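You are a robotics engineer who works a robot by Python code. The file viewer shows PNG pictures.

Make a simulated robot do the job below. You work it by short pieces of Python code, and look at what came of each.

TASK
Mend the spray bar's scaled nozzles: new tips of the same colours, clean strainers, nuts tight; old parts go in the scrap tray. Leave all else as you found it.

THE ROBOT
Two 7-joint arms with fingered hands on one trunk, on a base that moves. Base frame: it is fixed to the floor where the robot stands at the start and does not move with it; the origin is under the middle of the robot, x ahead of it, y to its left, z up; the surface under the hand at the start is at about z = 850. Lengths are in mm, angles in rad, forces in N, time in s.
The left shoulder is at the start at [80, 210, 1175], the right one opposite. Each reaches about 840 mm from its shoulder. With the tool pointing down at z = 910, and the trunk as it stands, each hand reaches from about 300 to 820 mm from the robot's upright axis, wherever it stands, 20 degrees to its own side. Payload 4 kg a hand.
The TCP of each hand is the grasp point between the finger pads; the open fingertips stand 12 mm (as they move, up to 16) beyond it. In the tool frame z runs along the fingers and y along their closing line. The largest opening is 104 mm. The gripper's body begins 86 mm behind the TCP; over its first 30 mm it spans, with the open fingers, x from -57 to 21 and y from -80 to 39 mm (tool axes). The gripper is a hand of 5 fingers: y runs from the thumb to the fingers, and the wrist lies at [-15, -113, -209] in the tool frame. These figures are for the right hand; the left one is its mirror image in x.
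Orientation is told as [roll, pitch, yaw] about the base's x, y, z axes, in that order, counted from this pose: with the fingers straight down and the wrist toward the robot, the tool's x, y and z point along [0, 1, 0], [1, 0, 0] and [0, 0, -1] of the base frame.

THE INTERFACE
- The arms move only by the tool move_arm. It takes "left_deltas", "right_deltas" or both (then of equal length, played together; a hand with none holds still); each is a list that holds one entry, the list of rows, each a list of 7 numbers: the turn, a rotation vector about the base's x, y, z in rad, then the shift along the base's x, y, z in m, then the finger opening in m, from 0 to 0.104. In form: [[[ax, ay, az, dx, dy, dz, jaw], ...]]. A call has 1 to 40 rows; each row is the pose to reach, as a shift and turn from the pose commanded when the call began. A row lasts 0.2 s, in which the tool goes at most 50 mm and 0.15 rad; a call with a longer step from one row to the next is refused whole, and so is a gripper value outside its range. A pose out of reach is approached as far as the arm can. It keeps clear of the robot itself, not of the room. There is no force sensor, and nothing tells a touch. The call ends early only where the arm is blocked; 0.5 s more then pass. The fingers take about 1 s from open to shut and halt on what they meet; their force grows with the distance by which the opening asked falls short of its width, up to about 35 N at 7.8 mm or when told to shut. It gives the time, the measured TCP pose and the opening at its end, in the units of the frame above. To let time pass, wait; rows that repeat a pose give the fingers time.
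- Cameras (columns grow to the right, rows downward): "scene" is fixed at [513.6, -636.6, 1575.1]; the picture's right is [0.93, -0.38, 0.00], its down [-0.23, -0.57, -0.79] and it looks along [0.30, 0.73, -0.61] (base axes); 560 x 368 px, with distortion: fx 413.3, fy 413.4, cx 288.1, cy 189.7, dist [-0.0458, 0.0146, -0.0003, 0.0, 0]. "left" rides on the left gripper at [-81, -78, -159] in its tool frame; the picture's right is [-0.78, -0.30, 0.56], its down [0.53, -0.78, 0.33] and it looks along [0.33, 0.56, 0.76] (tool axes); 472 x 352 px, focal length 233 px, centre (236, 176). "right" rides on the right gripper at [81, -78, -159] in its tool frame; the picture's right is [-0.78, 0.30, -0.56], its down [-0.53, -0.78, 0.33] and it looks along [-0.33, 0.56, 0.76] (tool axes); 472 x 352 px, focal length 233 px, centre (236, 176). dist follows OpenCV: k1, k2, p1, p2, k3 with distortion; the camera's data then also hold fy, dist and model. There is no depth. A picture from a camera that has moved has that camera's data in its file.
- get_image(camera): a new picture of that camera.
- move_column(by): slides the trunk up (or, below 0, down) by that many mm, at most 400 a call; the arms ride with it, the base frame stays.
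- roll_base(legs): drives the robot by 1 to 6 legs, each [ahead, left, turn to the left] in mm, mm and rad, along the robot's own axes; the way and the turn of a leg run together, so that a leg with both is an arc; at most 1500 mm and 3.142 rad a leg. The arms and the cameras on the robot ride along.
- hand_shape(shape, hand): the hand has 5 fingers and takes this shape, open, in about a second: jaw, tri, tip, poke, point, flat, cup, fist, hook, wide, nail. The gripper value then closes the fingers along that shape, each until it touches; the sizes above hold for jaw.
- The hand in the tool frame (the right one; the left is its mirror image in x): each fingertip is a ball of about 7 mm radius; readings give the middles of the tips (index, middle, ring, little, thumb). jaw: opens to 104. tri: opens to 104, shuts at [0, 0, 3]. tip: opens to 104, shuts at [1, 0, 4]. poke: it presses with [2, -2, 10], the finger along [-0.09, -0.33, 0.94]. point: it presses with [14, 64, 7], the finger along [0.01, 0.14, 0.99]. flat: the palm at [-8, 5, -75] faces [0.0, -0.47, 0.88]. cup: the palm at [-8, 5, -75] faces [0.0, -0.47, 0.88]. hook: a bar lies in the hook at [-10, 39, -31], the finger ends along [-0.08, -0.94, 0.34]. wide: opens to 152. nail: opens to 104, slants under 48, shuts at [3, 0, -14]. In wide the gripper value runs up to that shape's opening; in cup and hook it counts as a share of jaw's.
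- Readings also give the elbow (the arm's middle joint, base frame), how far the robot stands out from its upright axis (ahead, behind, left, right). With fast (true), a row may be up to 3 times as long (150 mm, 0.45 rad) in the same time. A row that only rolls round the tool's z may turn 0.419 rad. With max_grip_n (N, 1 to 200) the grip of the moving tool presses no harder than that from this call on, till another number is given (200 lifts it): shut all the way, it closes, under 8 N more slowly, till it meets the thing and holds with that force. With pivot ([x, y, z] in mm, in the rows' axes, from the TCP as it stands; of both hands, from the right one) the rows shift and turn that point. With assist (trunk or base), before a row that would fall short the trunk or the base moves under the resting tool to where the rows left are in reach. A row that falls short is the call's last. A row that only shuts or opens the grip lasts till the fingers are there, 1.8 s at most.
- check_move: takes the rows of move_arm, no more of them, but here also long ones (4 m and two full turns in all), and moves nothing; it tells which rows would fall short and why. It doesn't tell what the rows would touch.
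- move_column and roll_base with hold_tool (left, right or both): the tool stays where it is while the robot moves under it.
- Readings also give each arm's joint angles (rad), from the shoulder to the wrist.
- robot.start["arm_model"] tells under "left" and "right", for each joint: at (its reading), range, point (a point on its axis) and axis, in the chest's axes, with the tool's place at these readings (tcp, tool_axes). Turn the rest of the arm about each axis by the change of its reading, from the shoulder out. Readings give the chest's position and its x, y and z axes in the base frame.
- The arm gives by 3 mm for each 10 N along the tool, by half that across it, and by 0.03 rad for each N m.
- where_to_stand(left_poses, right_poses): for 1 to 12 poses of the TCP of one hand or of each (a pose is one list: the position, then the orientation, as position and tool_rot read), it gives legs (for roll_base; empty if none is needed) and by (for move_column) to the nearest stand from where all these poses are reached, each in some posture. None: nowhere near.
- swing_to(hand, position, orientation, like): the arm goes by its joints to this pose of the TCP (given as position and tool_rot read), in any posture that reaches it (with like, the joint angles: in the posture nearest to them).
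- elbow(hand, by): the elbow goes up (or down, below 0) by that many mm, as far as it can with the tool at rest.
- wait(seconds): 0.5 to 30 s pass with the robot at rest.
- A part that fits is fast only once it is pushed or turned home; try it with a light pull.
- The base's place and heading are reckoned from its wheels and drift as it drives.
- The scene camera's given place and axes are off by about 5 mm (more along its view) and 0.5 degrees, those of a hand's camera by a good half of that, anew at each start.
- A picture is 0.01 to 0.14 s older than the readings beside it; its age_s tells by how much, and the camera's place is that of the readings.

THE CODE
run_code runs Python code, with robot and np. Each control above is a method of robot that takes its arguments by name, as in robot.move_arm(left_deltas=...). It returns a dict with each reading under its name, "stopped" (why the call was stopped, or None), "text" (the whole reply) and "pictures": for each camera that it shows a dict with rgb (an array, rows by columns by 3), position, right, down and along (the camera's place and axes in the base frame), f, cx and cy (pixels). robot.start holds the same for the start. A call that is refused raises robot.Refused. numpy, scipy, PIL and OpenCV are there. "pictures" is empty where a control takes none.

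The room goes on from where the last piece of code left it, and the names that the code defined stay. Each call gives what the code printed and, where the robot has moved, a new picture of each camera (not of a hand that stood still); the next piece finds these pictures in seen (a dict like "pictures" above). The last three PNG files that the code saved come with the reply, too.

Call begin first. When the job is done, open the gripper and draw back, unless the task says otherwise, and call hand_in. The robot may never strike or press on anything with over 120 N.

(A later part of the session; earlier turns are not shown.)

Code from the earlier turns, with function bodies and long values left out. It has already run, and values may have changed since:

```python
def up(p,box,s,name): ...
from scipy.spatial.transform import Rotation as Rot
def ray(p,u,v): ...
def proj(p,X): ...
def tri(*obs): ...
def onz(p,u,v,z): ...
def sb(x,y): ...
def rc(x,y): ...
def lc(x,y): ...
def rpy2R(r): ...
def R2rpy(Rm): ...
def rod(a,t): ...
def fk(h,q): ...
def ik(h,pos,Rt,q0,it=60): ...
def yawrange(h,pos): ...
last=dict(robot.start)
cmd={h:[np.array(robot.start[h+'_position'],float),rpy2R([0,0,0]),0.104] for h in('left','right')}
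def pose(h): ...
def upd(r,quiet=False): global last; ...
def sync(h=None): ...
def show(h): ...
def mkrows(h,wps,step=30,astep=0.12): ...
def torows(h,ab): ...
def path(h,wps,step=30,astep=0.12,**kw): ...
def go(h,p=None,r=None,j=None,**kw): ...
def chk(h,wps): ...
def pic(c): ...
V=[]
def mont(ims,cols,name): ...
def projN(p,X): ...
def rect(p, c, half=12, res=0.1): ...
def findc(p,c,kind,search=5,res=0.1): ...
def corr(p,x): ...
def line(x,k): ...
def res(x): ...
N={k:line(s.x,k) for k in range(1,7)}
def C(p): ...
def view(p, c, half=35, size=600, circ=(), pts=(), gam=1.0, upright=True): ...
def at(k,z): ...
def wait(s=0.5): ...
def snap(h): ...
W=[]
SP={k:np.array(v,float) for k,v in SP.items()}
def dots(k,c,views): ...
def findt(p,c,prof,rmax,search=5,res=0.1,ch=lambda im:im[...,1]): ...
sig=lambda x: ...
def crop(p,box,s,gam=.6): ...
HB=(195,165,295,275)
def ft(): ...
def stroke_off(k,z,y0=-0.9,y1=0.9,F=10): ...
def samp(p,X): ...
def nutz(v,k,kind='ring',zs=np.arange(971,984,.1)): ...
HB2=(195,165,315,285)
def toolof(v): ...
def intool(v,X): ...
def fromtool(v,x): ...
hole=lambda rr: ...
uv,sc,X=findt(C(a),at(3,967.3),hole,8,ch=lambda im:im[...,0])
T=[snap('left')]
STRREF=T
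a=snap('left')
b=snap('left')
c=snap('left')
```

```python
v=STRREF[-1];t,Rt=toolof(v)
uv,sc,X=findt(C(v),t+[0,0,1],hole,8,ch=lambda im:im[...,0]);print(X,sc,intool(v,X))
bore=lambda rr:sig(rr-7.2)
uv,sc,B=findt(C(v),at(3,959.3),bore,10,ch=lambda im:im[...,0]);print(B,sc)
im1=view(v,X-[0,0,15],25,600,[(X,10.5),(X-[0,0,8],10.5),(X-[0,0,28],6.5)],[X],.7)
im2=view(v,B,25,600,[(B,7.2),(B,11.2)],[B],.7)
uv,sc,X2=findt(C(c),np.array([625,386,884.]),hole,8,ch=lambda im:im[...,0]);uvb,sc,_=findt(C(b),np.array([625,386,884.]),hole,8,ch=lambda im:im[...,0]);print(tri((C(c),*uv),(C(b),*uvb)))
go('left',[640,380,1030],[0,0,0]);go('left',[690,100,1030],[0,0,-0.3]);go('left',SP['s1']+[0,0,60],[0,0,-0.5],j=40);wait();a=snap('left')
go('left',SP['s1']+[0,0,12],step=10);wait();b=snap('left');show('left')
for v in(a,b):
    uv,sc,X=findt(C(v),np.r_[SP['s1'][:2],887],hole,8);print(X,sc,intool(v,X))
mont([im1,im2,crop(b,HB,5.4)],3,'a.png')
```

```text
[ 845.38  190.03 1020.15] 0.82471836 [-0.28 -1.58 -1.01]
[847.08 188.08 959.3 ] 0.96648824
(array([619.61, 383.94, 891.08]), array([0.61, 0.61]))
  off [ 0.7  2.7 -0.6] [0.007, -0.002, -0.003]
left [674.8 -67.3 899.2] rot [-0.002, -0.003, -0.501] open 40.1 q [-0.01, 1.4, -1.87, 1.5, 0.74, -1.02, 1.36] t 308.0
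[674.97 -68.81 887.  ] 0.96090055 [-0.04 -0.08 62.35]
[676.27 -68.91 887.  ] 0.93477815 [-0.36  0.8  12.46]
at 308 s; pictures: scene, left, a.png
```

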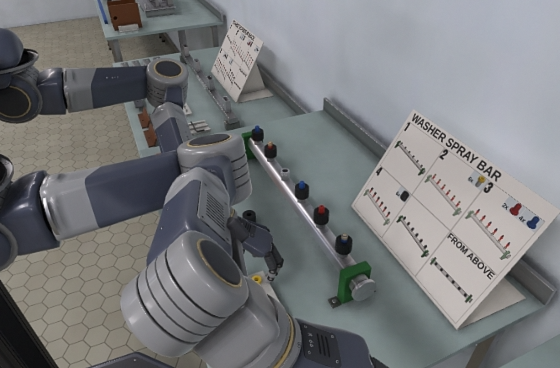

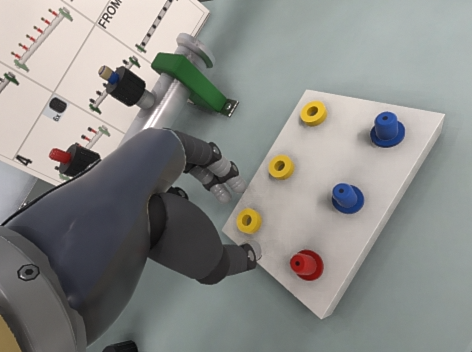

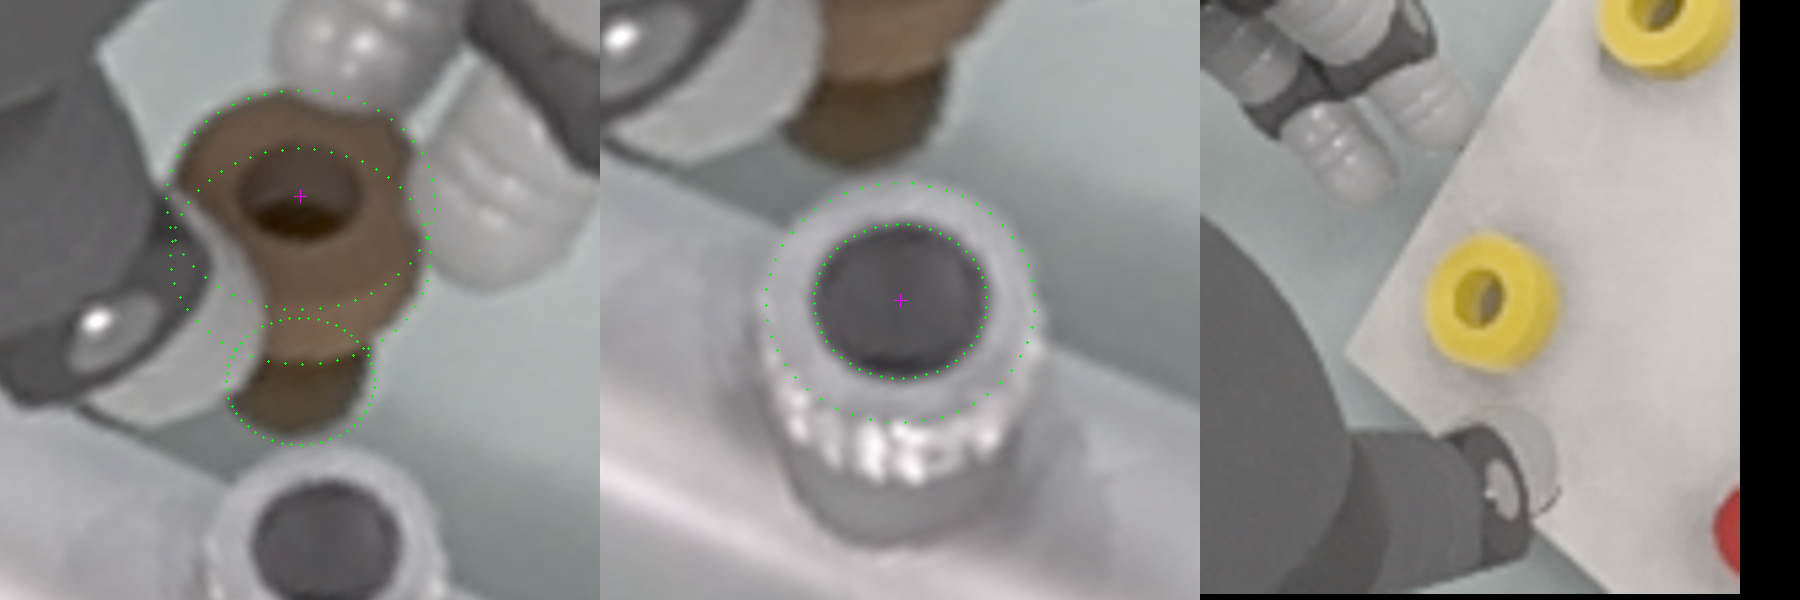

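```python
W2=W+[a,b]
for k in('r','b1','b2'):
    X,e=dots(k,SP[k],W2);print(k,X,e);SP[k]=X
s=np.array([675.3,-68.7,0])
go('left',s+[0,0,895],j=32);wait();show('left');print(ft())
for zz in(891,889.5,888):
    go('left',s+[0,0,zz],step=3);wait();show('left');print(ft())
a=snap('left');uv,sc,X=findt(C(a),np.r_[s[:2],887],hole,8);print(X,sc,intool(a,X))
mont([crop(a,HB,6)],1,'a.png')
```

```text
r [615.3  -70.68 901.89] [0.49 0.5  1.   1.07 0.83 0.15 1.2 ]
b1 [ 617.33 -126.06  901.68] [0.55 0.41 1.02 1.18 0.94 0.13 1.2 ]
b2 [ 619.38 -181.54  901.39] [0.56 0.46 1.03 1.15 1.   0.17 1.22]
left [675.3 -67.3 894.3] rot [-0.002, -0.003, -0.501] open 32.8 q [-0.01, 1.39, -1.88, 1.5, 0.73, -1.01, 1.36] t 309.1
[[-8.2, 22.0, 4.0], [9.2, 22.4, 3.6], [-0.1, -23.0, 2.8]]
left [676.5 -67.  891.3] rot [-0.002, -0.003, -0.501] open 33.0 q [-0.01, 1.38, -1.88, 1.49, 0.72, -1.01, 1.36] t 310.3
[[-8.3, 23.1, 4.1], [9.2, 22.4, 3.6], [-0.1, -23.5, 3.4]]
left [674.4 -67.3 888.6] rot [-0.002, -0.003, -0.501] open 33.0 q [-0.02, 1.38, -1.88, 1.49, 0.72, -1.0, 1.36] t 311.3
[[-8.3, 23.1, 4.1], [9.2, 22.4, 3.6], [-0.1, -23.5, 3.4]]
left [677.  -68.  888.4] rot [-0.002, -0.003, -0.501] open 33.1 q [-0.02, 1.38, -1.88, 1.48, 0.72, -1.0, 1.36] t 312.3
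[[-8.3, 23.1, 4.1], [9.2, 22.4, 3.6], [-0.1, -23.5, 3.4]]
[675.6 -68.3 887. ] 0.92339945 [-0.07 -0.2   1.12]
at 312 s; pictures: scene, left, a.png
```

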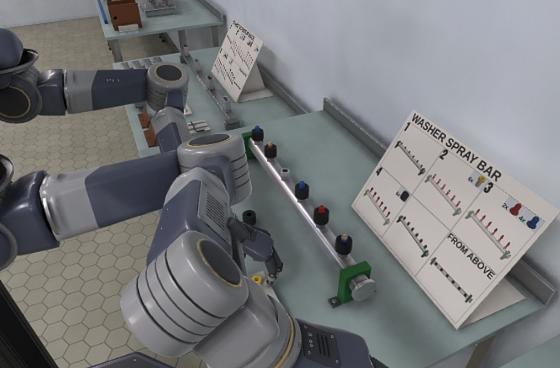

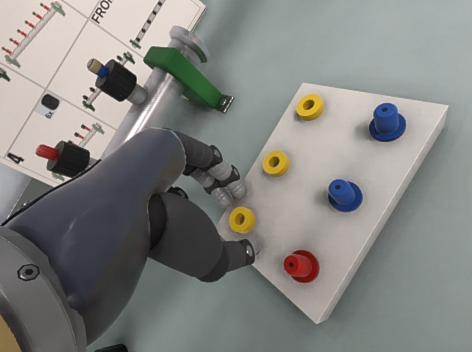

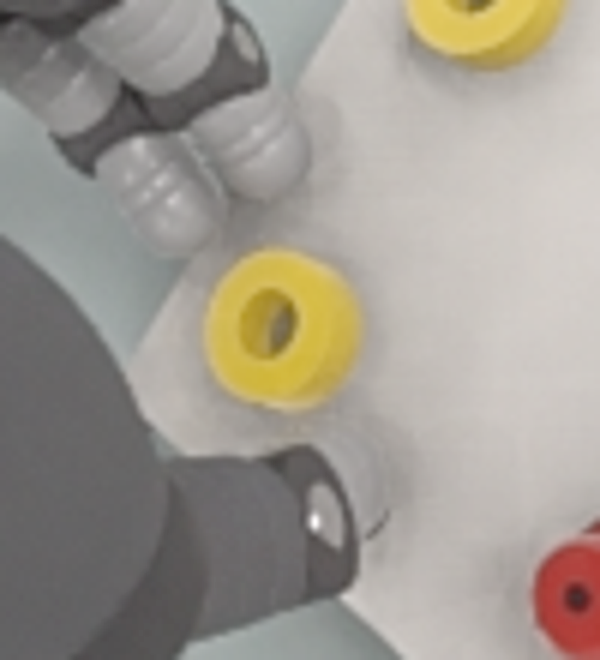

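```python
go('left',j=0,max_grip_n=5);wait();T=[snap('left')];show('left');print(ft())
for zz in(894,905,935):
    go('left',s+[0,0,zz],step=3);wait();T.append(snap('left'));show('left');print(ft())
mont([crop(v,HB,6) for v in T],2,'a.png')
```

```text
left [675.8 -68.1 889.4] rot [-0.002, 0.0, -0.501] open 12.4 q [-0.02, 1.38, -1.88, 1.48, 0.72, -1.0, 1.36] t 313.7
[[-9.0, 11.3, 3.6], [9.1, 14.0, 3.6], [-0.5, -17.3, 4.2]]
left [675.4 -68.8 892.2] rot [-0.001, -0.004, -0.502] open 12.1 q [-0.02, 1.38, -1.88, 1.49, 0.73, -1.02, 1.36] t 315.1
[[-9.0, 11.3, 3.6], [8.1, 13.4, 4.2], [-0.1, -15.5, 2.3]]
left [675.2 -68.2 903.9] rot [-0.001, -0.004, -0.502] open 12.1 q [-0.01, 1.4, -1.86, 1.51, 0.75, -1.03, 1.35] t 316.6
[[-9.0, 11.3, 3.6], [8.1, 13.4, 4.2], [-0.1, -15.5, 2.3]]
left [674.4 -68.  933.7] rot [-0.001, -0.004, -0.502] open 12.1 q [0.0, 1.46, -1.82, 1.55, 0.81, -1.08, 1.32] t 319.5
[[-9.0, 11.3, 3.6], [8.1, 13.4, 4.2], [-0.1, -15.5, 2.3]]
at 320 s; pictures: scene, left, a.png
```

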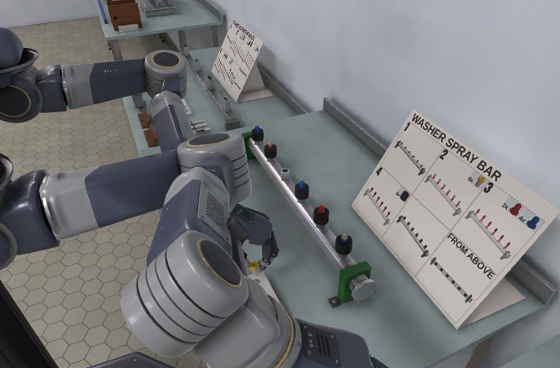

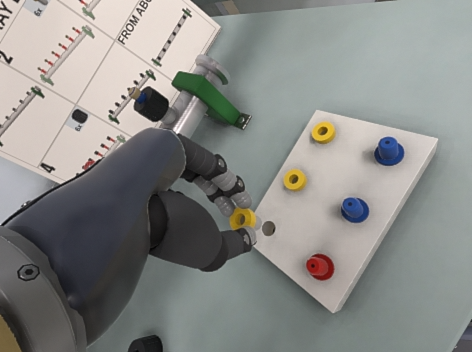

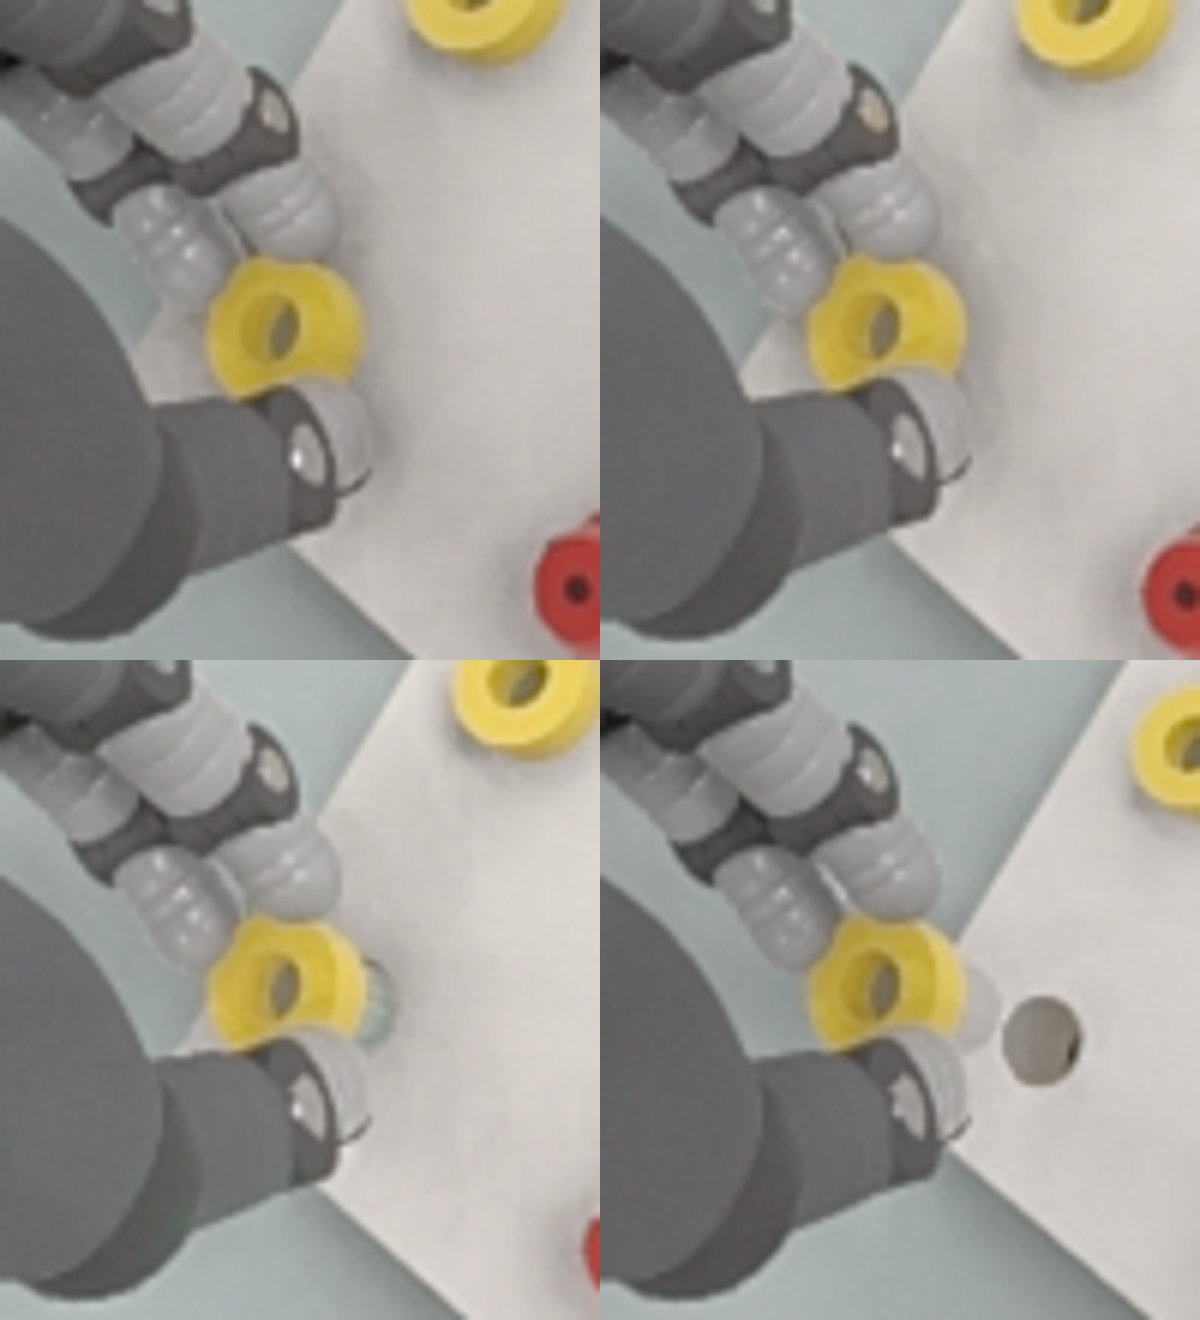

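```python
NEWREF=T
go('left',[680,-50,1030],[0,0,-0.4]);wait();c=snap('left');go('left',at(3,1030),[0,0,-0.3]);go('left',at(3,1015),step=10);wait();a=snap('left');show('left')
def inhand(v,prof=hole,rmax=8,zt=0.0,ch=lambda im:im[...,0]):
    uv,sc,X=findt(C(v),fromtool(v,[0,0,zt]),prof,rmax,ch=ch);return X,sc
ims=[]
for v in(c,a):
    X,sc=inhand(v);print(X,sc,intool(v,X))
    ims.append(view(v,X-[0,0,20],20,600,[(X,10.5),(X-[0,0,8],10.5),(X-[0,0,28],6)],[X],.8))
uv,sc,B=findt(C(a),at(3,959.3),bore,10,ch=lambda im:im[...,0]);print(B,sc,intool(a,B))
ims.append(crop(a,HB,5.4))
mont(ims,3,'a.png')
```

```text
off [-0.48  1.12 -2.8 ] [0.005, -0.004, -0.002]
  off [-0.68  2.32 -1.3 ] [0.005, -0.005, -0.005]
left [ 846.6  190.5 1013.7] rot [0.006, -0.003, -0.303] open 12.8 q [0.6, 1.54, -1.64, 1.37, 1.21, -0.93, 0.59] t 325.3
[ 677.75  -49.69 1028.59] 0.64903927 [-0.56 -1.07 -0.  ]
[ 845.    191.54 1013.28] 0.71077836 [-0.55 -1.09 -0.01]
[844.98 189.38 959.3 ] 0.94338816 [-2.98 -0.68 53.96]
at 325 s; pictures: scene, left, a.png
```

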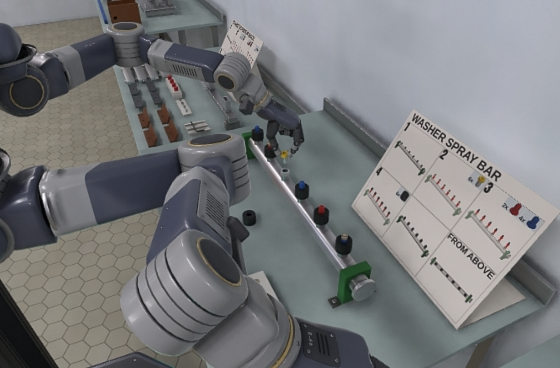

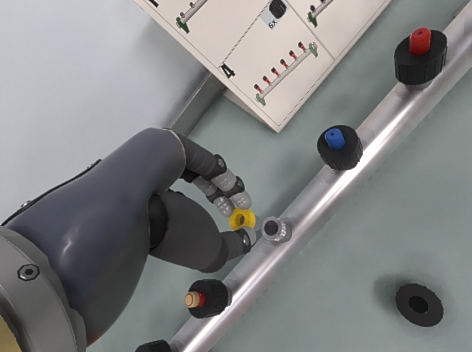

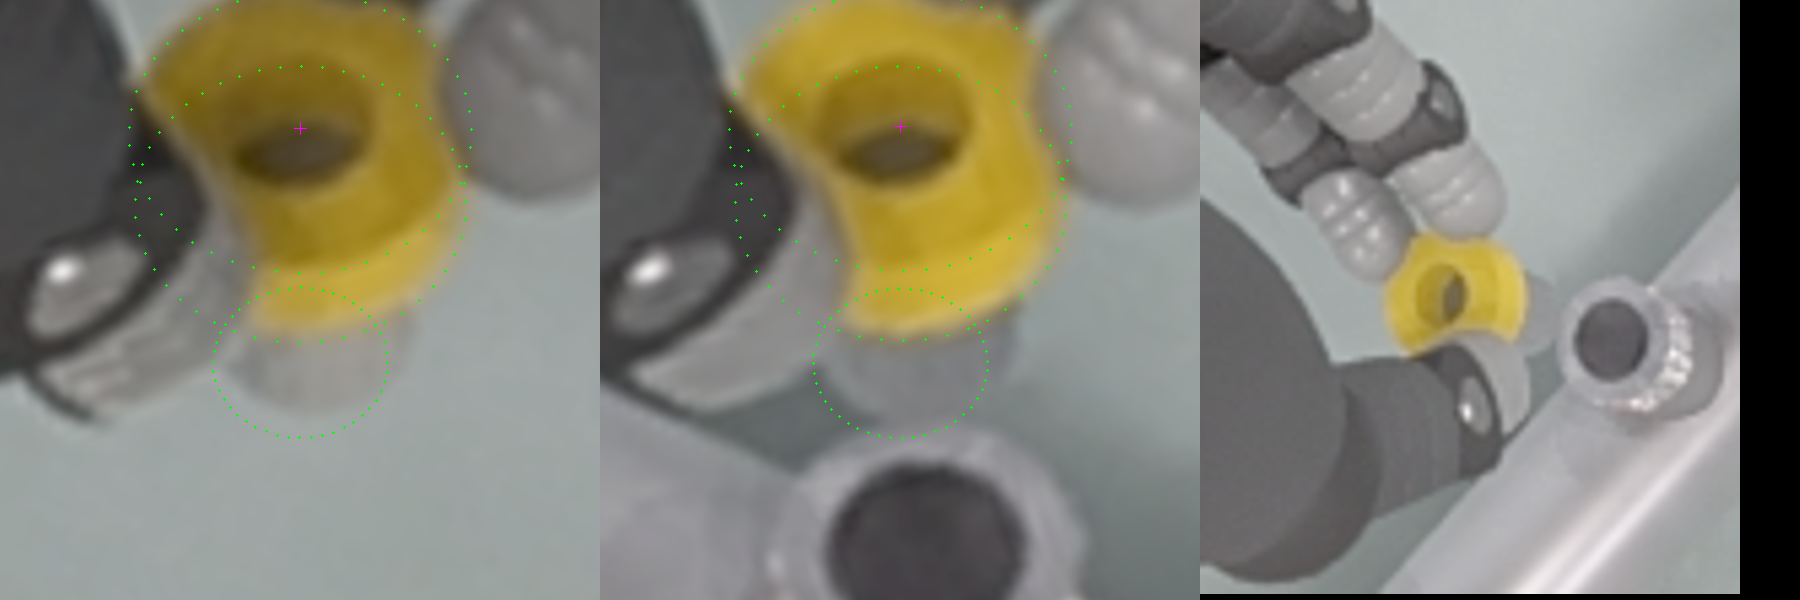

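```python
def Rfor(yaw,ax):
    ax=np.array(ax,float);ax/=np.linalg.norm(ax);c=np.cross(ax,[0,0,1.]);s=np.linalg.norm(c)
    return rpy2R([0,0,yaw])@(Rot.from_rotvec(c/s*np.arcsin(s)).as_matrix() if s>1e-6 else np.eye(3))
def marks(v,ks):
    o=[]
    for k in ks:
        kind=KIND[k];uv,sc,X=findc(C(v),at(k,990 if kind=='dot' else 989.1),kind,search=5)
        o.append((k,round(float(sc),2),np.round(X[:2]-N[k][:2],2).tolist()))
    return o
KIND={1:'dot',2:'ring',3:'ring',4:'dot',5:'dot',6:'ring'}
top=np.array([-0.55,-1.1,0]);bot=np.array([-0.55,0.95,28])
Rw=Rfor(-0.3,bot-top);off=np.zeros(3)
def put(k,z,pt,**kw): return go('left',at(k,z)+off-Rw@pt,Rw,**kw)
for i in range(3):
    put(3,985,bot);wait(1);a=snap('left')
    uv,sc,B=findt(C(a),at(3,959.3),bore,10,ch=lambda im:im[...,0]);e=B-fromtool(a,bot);print(B,round(sc,2),'err',e,'off',off,marks(a,[2,4,5]))
    if np.hypot(*e[:2])<0.35:break
    off[:2]+=e[:2]*0.8
bw=fromtool(a,bot)
mont([view(a,bw-[0,0,10],25,700,[(bw,6),(B,7.2),(fromtool(a,top),10.5)],[],.8)],1,'a.png')
```

```text
off [ 1.51  2.02 -1.79] [0.001, -0.004, -0.002]
[845.78 186.78 959.3 ] 0.95 err [ -1.39  -2.12 -25.  ] off [0. 0. 0.] [(2, 0.77, [-0.8, -0.6]), (4, 0.99, [-0.9, -1.5]), (5, 0.98, [-0.9, -1.4])]
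  off [ 0.72  1.82 -1.69] [0.003, -0.004, -0.002]
[847.28 189.48 959.3 ] 0.94 err [  0.17   0.12 -25.13] off [-1.11 -1.7   0.  ] [(2, 0.74, [0.8, 2.4]), (4, 1.0, [0.5, 1.1]), (5, 0.98, [0.5, 0.9])]
at 330 s; pictures: scene, left, a.png
```

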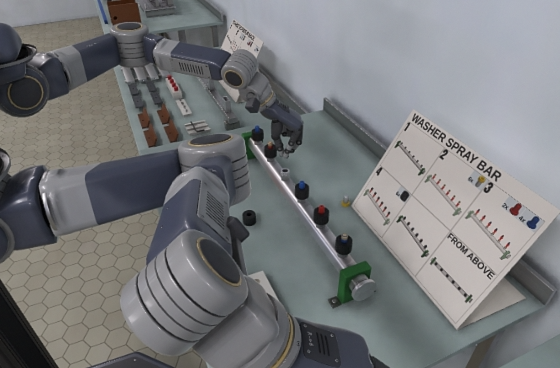

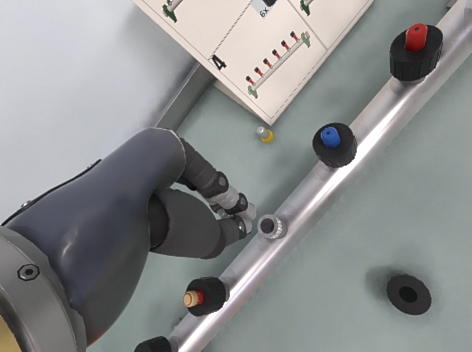

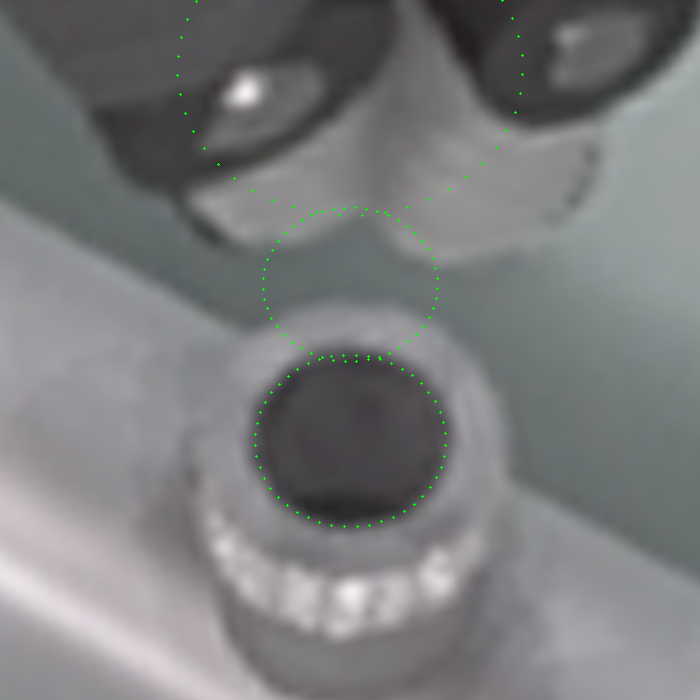

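```python
F=[snap('left')];sc0=snap('scene')
go('left',[847,188,1040],[0,0,-0.3],j=36)
for pos,yaw in(([930,170,1040],-0.3),([930,230,1035],0.1),([900,150,1035],-0.8)):
    go('left',pos,[0,0,yaw]);wait();F.append(snap('left'));show('left')
print(onz(C(F[0]),266,137,855),onz(sc0,345,204,853))
g=onz(C(F[0]),266,137,855)
mont([view(v,g+[0,0,10],30,450,[],[],.8) for v in F],4,'a.png')
mont([crop(v,(215,190,280,255),7) for v in NEWREF+[c]+STRREF],5,'b.png')
```

```text
left [ 929.4  171.  1038.9] rot [0.003, -0.003, -0.303] open 34.1 q [0.35, 1.55, -1.55, 0.9, 1.35, -0.95, 0.31] t 335.1
left [ 930.8  230.1 1034.8] rot [0.0, -0.002, 0.099] open 34.1 q [0.41, 1.58, -1.64, 0.97, 1.17, -1.03, 0.8] t 336.9
left [ 900.3  149.4 1034.9] rot [0.001, -0.003, -0.801] open 34.1 q [0.38, 1.48, -1.42, 0.88, 1.63, -1.01, -0.37] t 339.3
[996.11 117.68 855.  ] [982.79 108.82 853.  ]
at 339 s; pictures: scene, left, a.png
```

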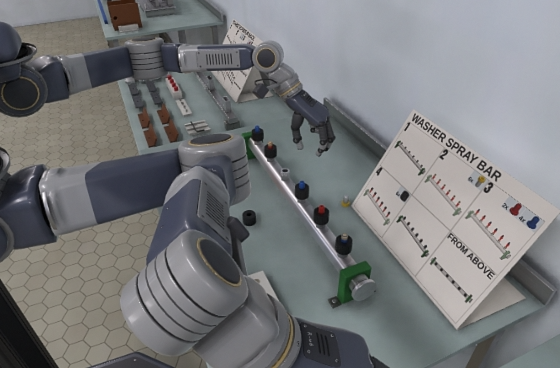

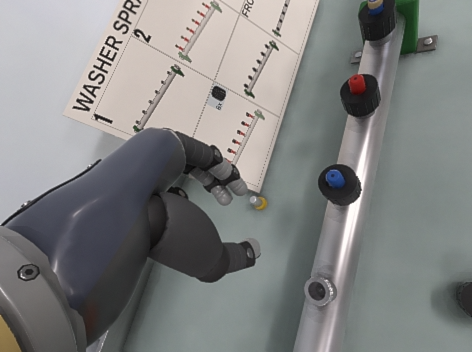

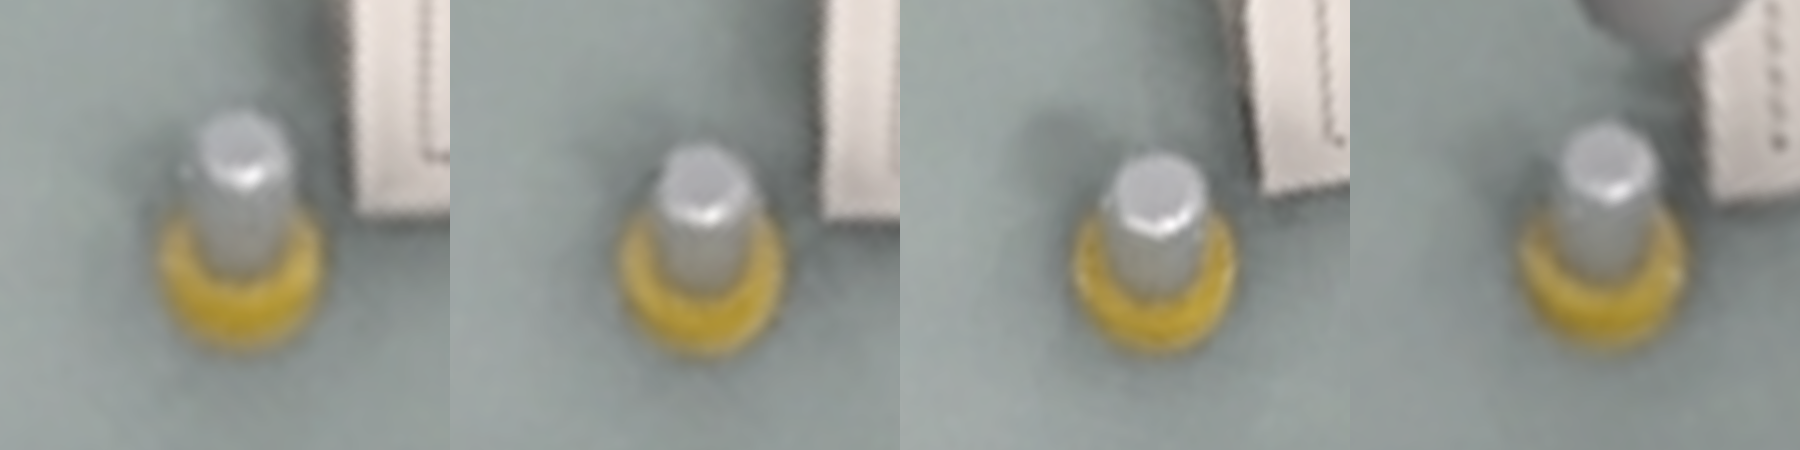

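View /workdir/runs/start0/b.png

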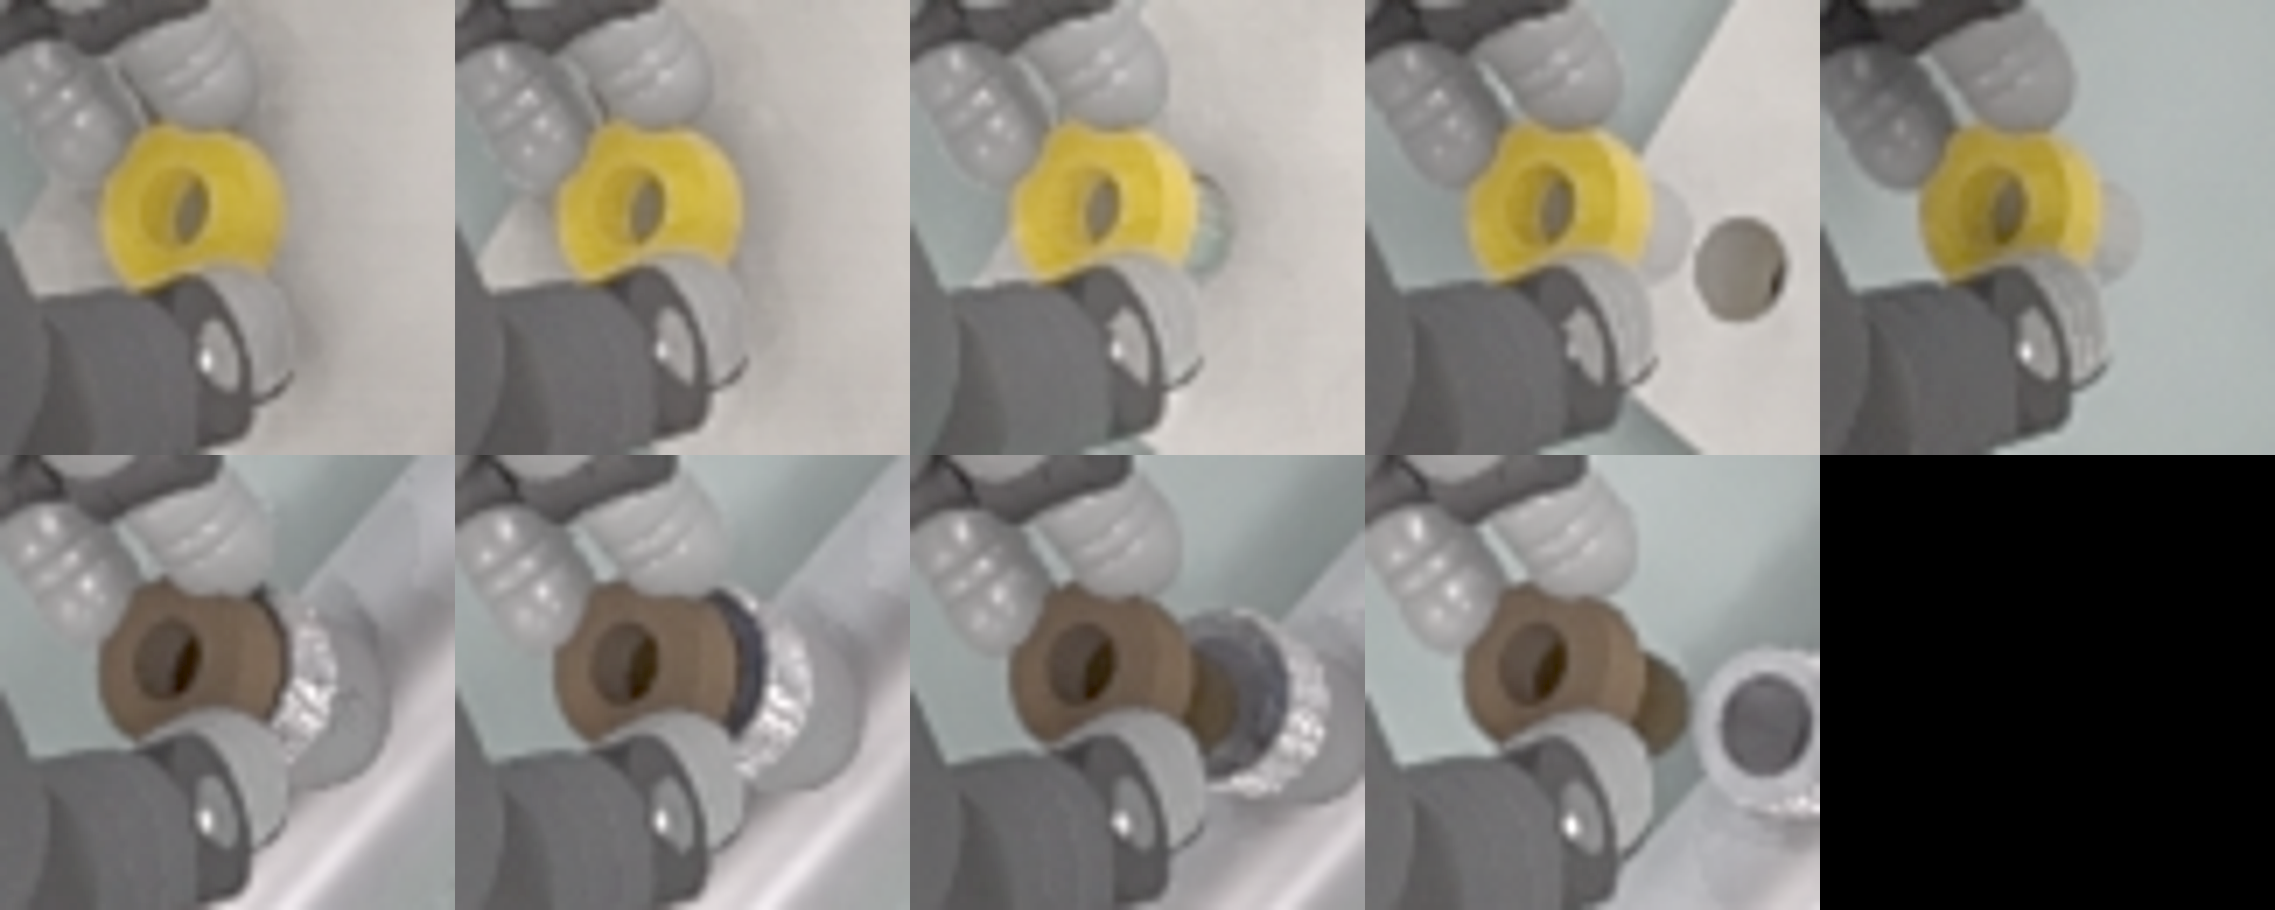

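```python
def vray(v,c,half,size,u,w):
    view(v,c,half,size);return (dict(view.vc),u,w)
cc=g+[0,0,10]
FS,e=tri(vray(F[0],cc,30,450,243,146),vray(F[1],cc,30,450,705-450,180),vray(F[2],cc,30,450,1159-900,189),vray(F[3],cc,30,450,1610-1350,158));print(FS,e)
print([onz(*vray(F[i],cc,30,450,*uv),880) for i,uv in enumerate([(243,146),(255,180),(259,189),(260,158)])])
print([onz(*vray(F[i],cc,30,450,*uv),854) for i,uv in enumerate([(360,217),(825-450,218),(1265-900,192),(1715-1350,200)])])
print('board top-left',tri((C(F[3]),64,115),(C(V[1]),532-472,109),(C(V[3]),1481-1416,87)))
mont([crop(v,(215,190,280,255),6) for v in NEWREF+[c]+STRREF],5,'c.png')
```

```text
[990.34 114.54 888.83] [1.21 0.69 0.15 0.44]
[array([997.44, 115.27, 880.  ]), array([995.12, 113.82, 880.  ]), array([994.05, 113.63, 880.  ]), array([996.05, 113.12, 880.  ])]
[array([1004.73,   98.47,  854.  ]), array([1002.88,   97.06,  854.  ]), array([1002.21,   96.92,  854.  ]), array([1004.28,   96.82,  854.  ])]
board top-left (array([1165.27,   98.04, 1112.55]), array([0.9 , 0.82, 0.73]))
at 339 s; pictures: c.png
```

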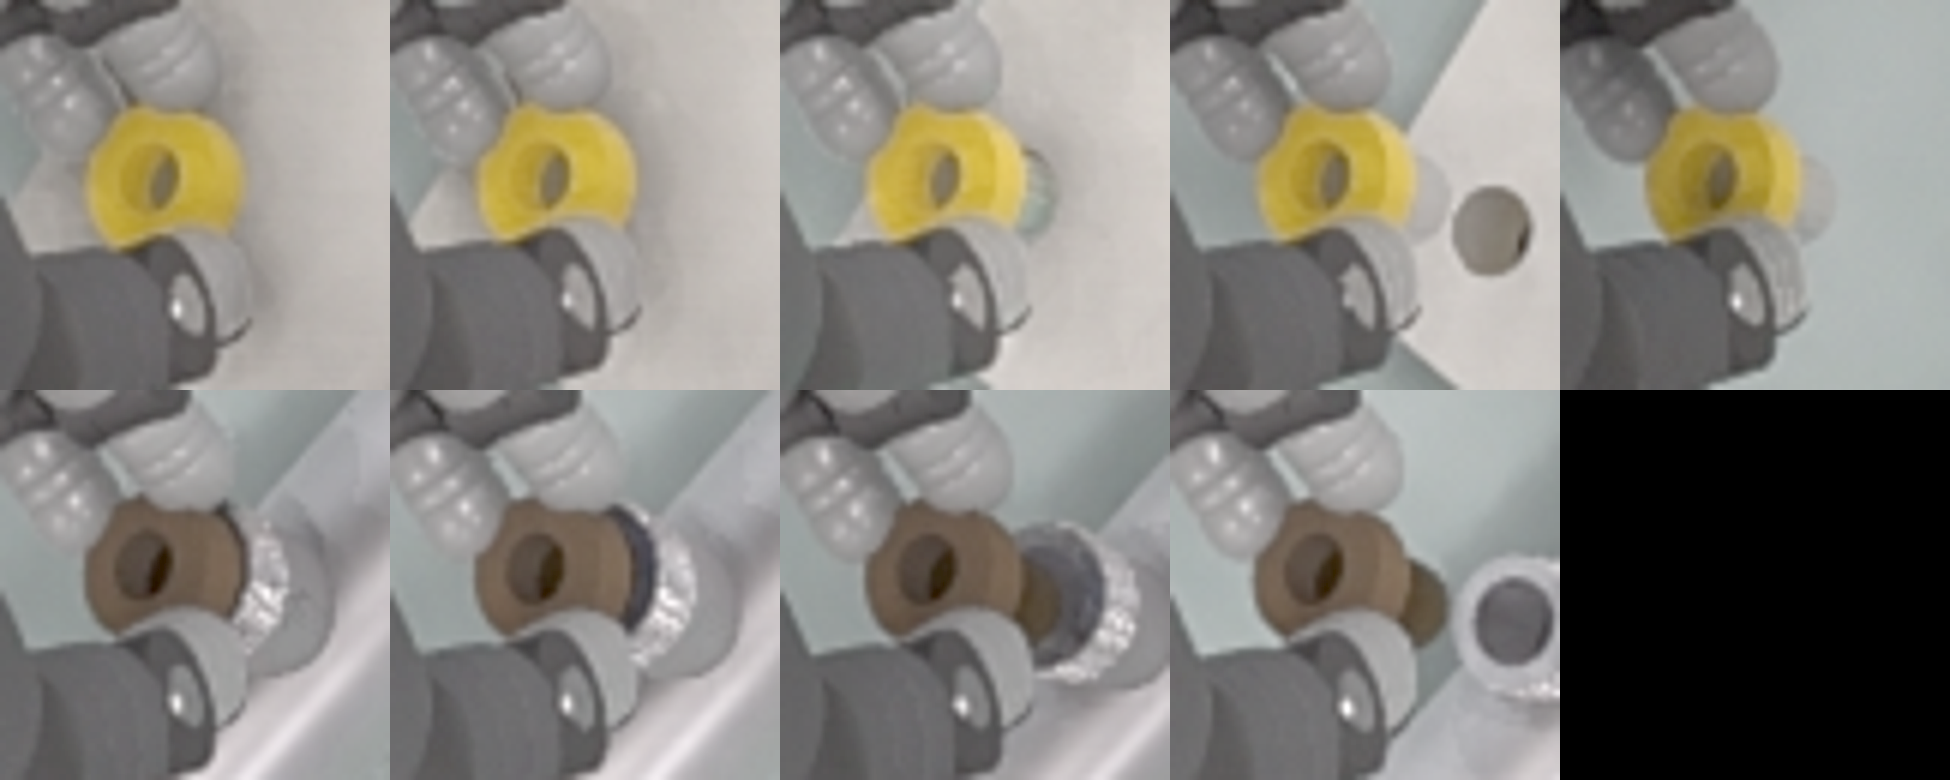

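```python
FS=np.array([995.5,114,880])
def reach(h,pos,Rt,base,chz):
    q,e=ik(h,np.array(pos)-[base[0]+4,base[1],chz],Rt,last[h+'_joint angles'],100);return round(e*300,1),np.round(q,1).tolist()
for base in((222,61),(270,0),(270,-60),(290,-40)):
    for chz in(1255,1150):
        print(base,chz,[reach('left',[995.5,114,874],rpy2R([0,p,y]),base,chz)[0] for y,p in((0.3,0),(0.5,0),(0.3,-0.15),(0.5,-0.15))])
print(robot.where_to_stand(left_poses=[[995.5,114,874,0,0,0.4],[995.5,114,1000,0,0,0.4]])['text'])
up(snap('scene'),(0,180,280,368),4,'a.png')
```

```text
(222, 61) 1255 [np.float64(238.0), np.float64(275.0), np.float64(15.4), np.float64(219.3)]
(222, 61) 1150 [np.float64(160.7), np.float64(83.1), np.float64(0.1), np.float64(64.6)]
(270, 0) 1255 [np.float64(0.0), np.float64(0.1), np.float64(0.1), np.float64(0.1)]
(270, 0) 1150 [np.float64(0.1), np.float64(0.0), np.float64(0.1), np.float64(0.1)]
(270, -60) 1255 [np.float64(0.0), np.float64(0.0), np.float64(0.1), np.float64(0.1)]
(270, -60) 1150 [np.float64(0.1), np.float64(0.1), np.float64(0.1), np.float64(0.1)]
(290, -40) 1255 [np.float64(0.1), np.float64(0.1), np.float64(0.1), np.float64(0.1)]
(290, -40) 1150 [np.float64(0.1), np.float64(0.1), np.float64(0.1), np.float64(0.1)]
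legs: [[150.0, -75.0, 0.0]]
by: 0.0
at 339 s; pictures: scene, a.png
```

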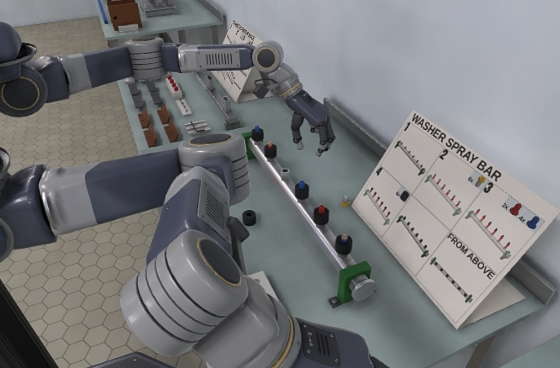

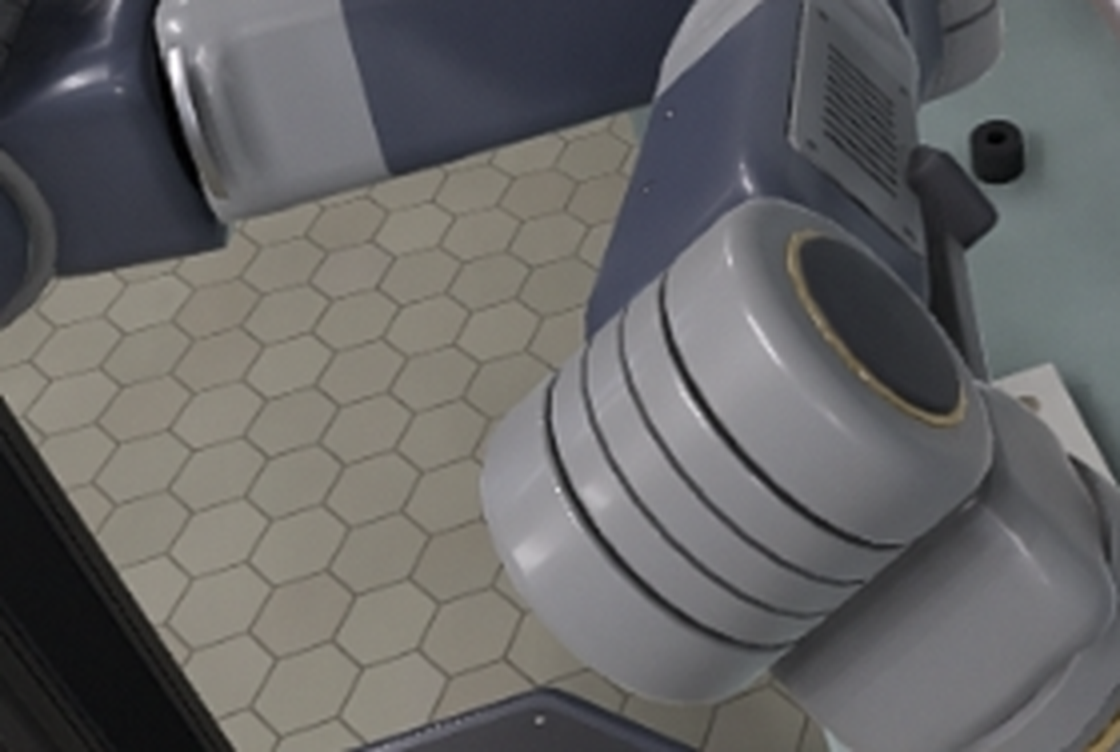

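```python
go('left',[790,230,1050],[0,0,-0.3])
p0={h:pose(h)[0] for h in('left','right')};b0=np.array(last['robot x, y, heading'])
r=upd(robot.roll_base(legs=[[62,-70,0]]));wait(1);b1=np.array(last['robot x, y, heading']);print(b0,b1)
for h in('left','right'):
    cmd[h][0]=cmd[h][0]+np.r_[(b1-b0)[:2],0];show(h);print(cmd[h][0])
G=[]
for pos,yaw in(([850,190,1030],-0.3),([850,90,1030],-0.8),([850,270,1030],-0.6),([840,190,1030],0.4),([830,20,1030],-0.4),([850,-90,1030],-0.6)):
    go('left',pos,[0,0,yaw]);wait();G.append(snap('left'));show('left');print(marks(G[-1],[2,4,5,6]))
```

```text
[222.1  61.5  -0. ] [284.1   -6.8    0.01]
left [ 852.   161.4 1050.6] rot [-0.001, -0.004, -0.297] open 34.1 q [0.83, 1.64, -1.58, 1.64, 1.28, -0.99, 0.62] t 344.2
[ 852.   161.7 1050. ]
right [ 702.7 -520.6 1131.4] rot [0.001, -0.003, -0.297] open 103.6 q [0.1, 1.6, 1.25, 1.68, -0.97, -1.78, -1.31] t 344.2
[ 702.  -518.3 1130. ]
left [ 851.8  189.  1030.6] rot [-0.001, -0.004, -0.297] open 34.1 q [0.91, 1.59, -1.61, 1.64, 1.27, -0.95, 0.54] t 346.1
[(2, 0.74, [0.9, 0.6]), (4, 1.0, [0.9, -0.7]), (5, 0.98, [0.9, -0.9]), (6, -1.0, [5.8, 5.8])]
left [ 848.9   89.7 1030.8] rot [0.001, -0.002, -0.799] open 34.1 q [0.69, 1.54, -1.55, 1.49, 1.53, -0.94, -0.0] t 348.2
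[(2, -1.0, [5.8, 5.8]), (4, 0.99, [0.7, 1.1]), (5, 0.96, [0.7, 1.2]), (6, 0.64, [1.0, 1.3])]
left [ 850.5  268.2 1029.8] rot [0.0, -0.005, -0.597] open 34.1 q [1.07, 1.5, -1.52, 1.45, 1.66, -0.98, -0.26] t 350.4
[(2, 0.38, [0.2, 0.5]), (4, 0.94, [0.0, 0.9]), (5, -1.0, [8.5, 8.5]), (6, -1.0, [5.8, 5.8])]
left [ 840.4  189.1 1030.6] rot [0.002, -0.003, 0.4] open 34.1 q [0.72, 1.66, -1.66, 1.71, 1.0, -1.37, 1.48] t 353.3
[(2, 0.31, [2.4, 0.2]), (4, 0.99, [0.6, 0.2]), (5, -1.0, [8.5, 8.5]), (6, -1.0, [5.8, 5.8])]
left [ 831.6   20.1 1029. ] rot [0.0, -0.002, -0.396] open 34.1 q [0.48, 1.61, -1.63, 1.62, 1.12, -1.05, 0.89] t 356.4
[(2, -1.0, [5.8, 5.8]), (4, 0.42, [7.0, -3.9]), (5, 0.98, [1.8, 0.3]), (6, 0.76, [2.3, -0.1])]
left [ 850.5  -90.7 1031. ] rot [0.005, 0.0, -0.595] open 34.1 q [0.15, 1.58, -1.6, 1.31, 1.19, -1.01, 0.68] t 358.2
[(2, -1.0, [5.8, 5.8]), (4, -1.0, [8.5, 8.5]), (5, 0.96, [1.3, 1.2]), (6, 0.65, [1.4, 1.3])]
at 358 s; pictures: scene, right, left
```

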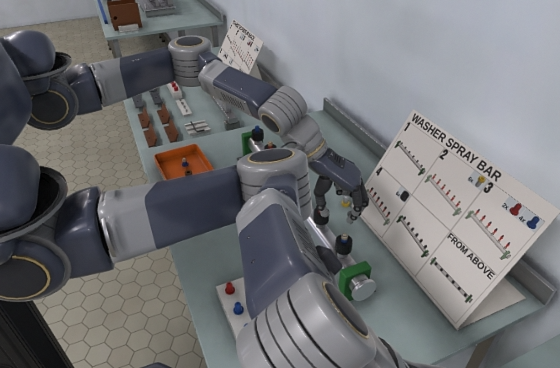

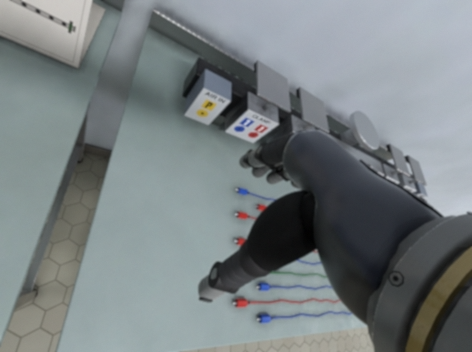

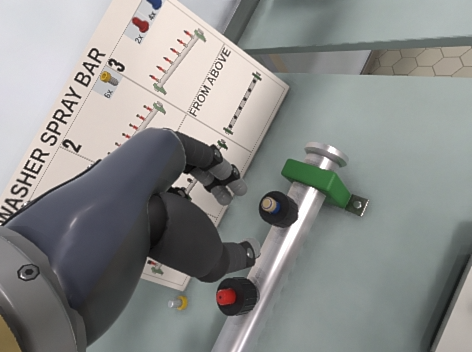

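```python
for k in N: N[k]=N[k]+[0.8,0.4,0]
N[6]=N[6]+[0.5,0.4,0]
for k in SP: SP[k]=SP[k]+[0.8,0.4,0]
FS=FS+[0.8,0.4,0]
go('left',[860,140,1045],[0,0,0],j=30);print(chk('left',[([996,115,1010],[0,0,0.4]),([996,115,874],None)])[:300])
go('left',[996,115,1010],[0,0,0.4]);go('left',[996,115,950],step=15);wait();a=snap('left');show('left');print(last['left_elbow'])
go('left',[996,115,905],step=10);wait();b=snap('left');show('left')
mont([view(v,FS-[0,0,10],30,600,[(FS,5),(FS-[0,0,28],10.5)],[FS],.8) for v in(a,b)],2,'a.png')
```

```text
off [ 2.9 -0.2 -0.4] [0.0, -0.004, 0.004]
every row is in reach
left fingertips at the last pose, as now bent (base frame): [[1021.0, 115.0, 870.0], [1014.0, 130.0, 870.0], [980.0, 134.0, 929.0], [975.0, 144.0, 936.0], [976.0, 105.0, 871.0]]
  off [ 2.2 -1.5  0. ] [0.001, 0.0, -0.001]
left [997.8 113.7 949.9] rot [0.001, -0.001, 0.399] open 29.2 q [0.17, 1.47, -1.72, 0.79, 0.98, -1.1, 1.23] t 364.7
[655.2, 273.9, 1218.6]
left [997.1 114.  905.4] rot [0.001, -0.001, 0.399] open 29.2 q [0.13, 1.38, -1.75, 0.71, 0.95, -1.02, 1.25] t 366.6
at 367 s; pictures: scene, left, a.png
```

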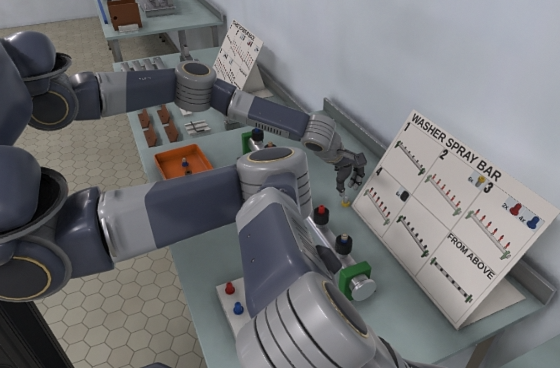

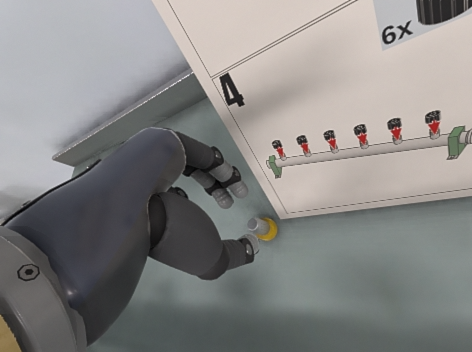

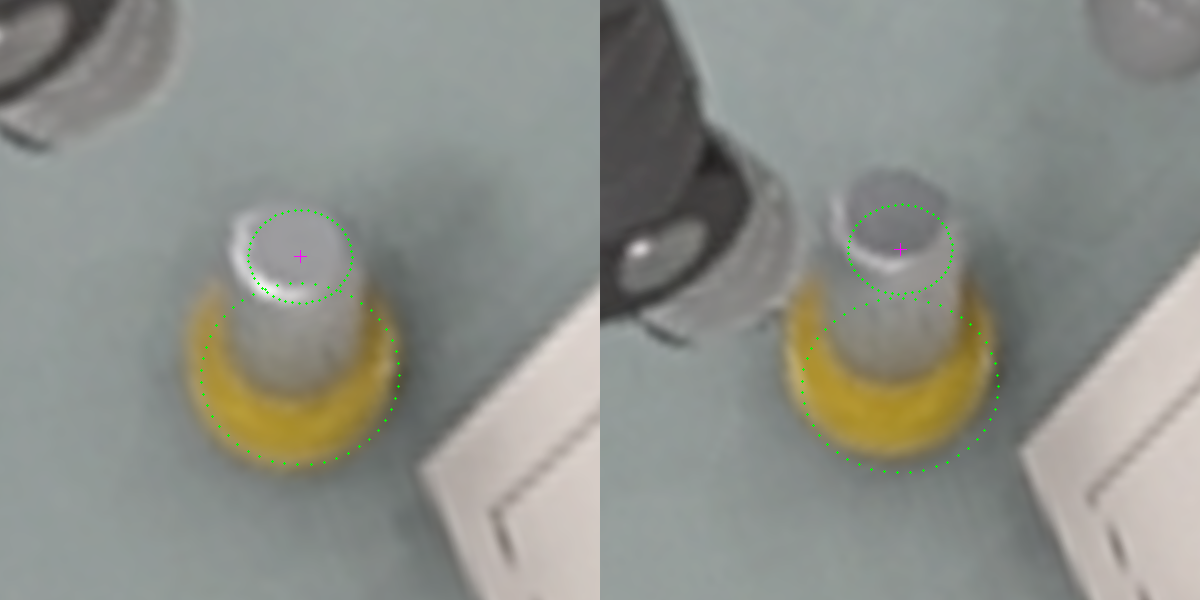

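```python
X=onz(*vray(b,FS-[0,0,10],30,600,291,370),852);print(X,intool(b,X))
d=toolof(b)[1]@(intool(b,X)-[0,0.8,0]);tg=np.array([996+d[0],115+d[1],875.5]);print(tg)
go('left',tg,step=6);wait();a=snap('left');show('left')
mont([crop(a,HB,6),view(a,fromtool(a,[0,0,8]),30,660,[(fromtool(a,[0,0.8,-7]),4.7),(fromtool(a,[0,0.8,23.5]),10.5)],[],.8)],2,'a.png')
```

```text
[995.97 116.25 852.  ] [ 0.87 -0.4  54.4 ]
[994.42 115.48 875.5 ]
left [993.8 115.  874.7] rot [0.001, -0.001, 0.399] open 29.2 q [0.12, 1.32, -1.76, 0.67, 0.91, -0.97, 1.27] t 368.4
at 368 s; pictures: scene, left, a.png
```

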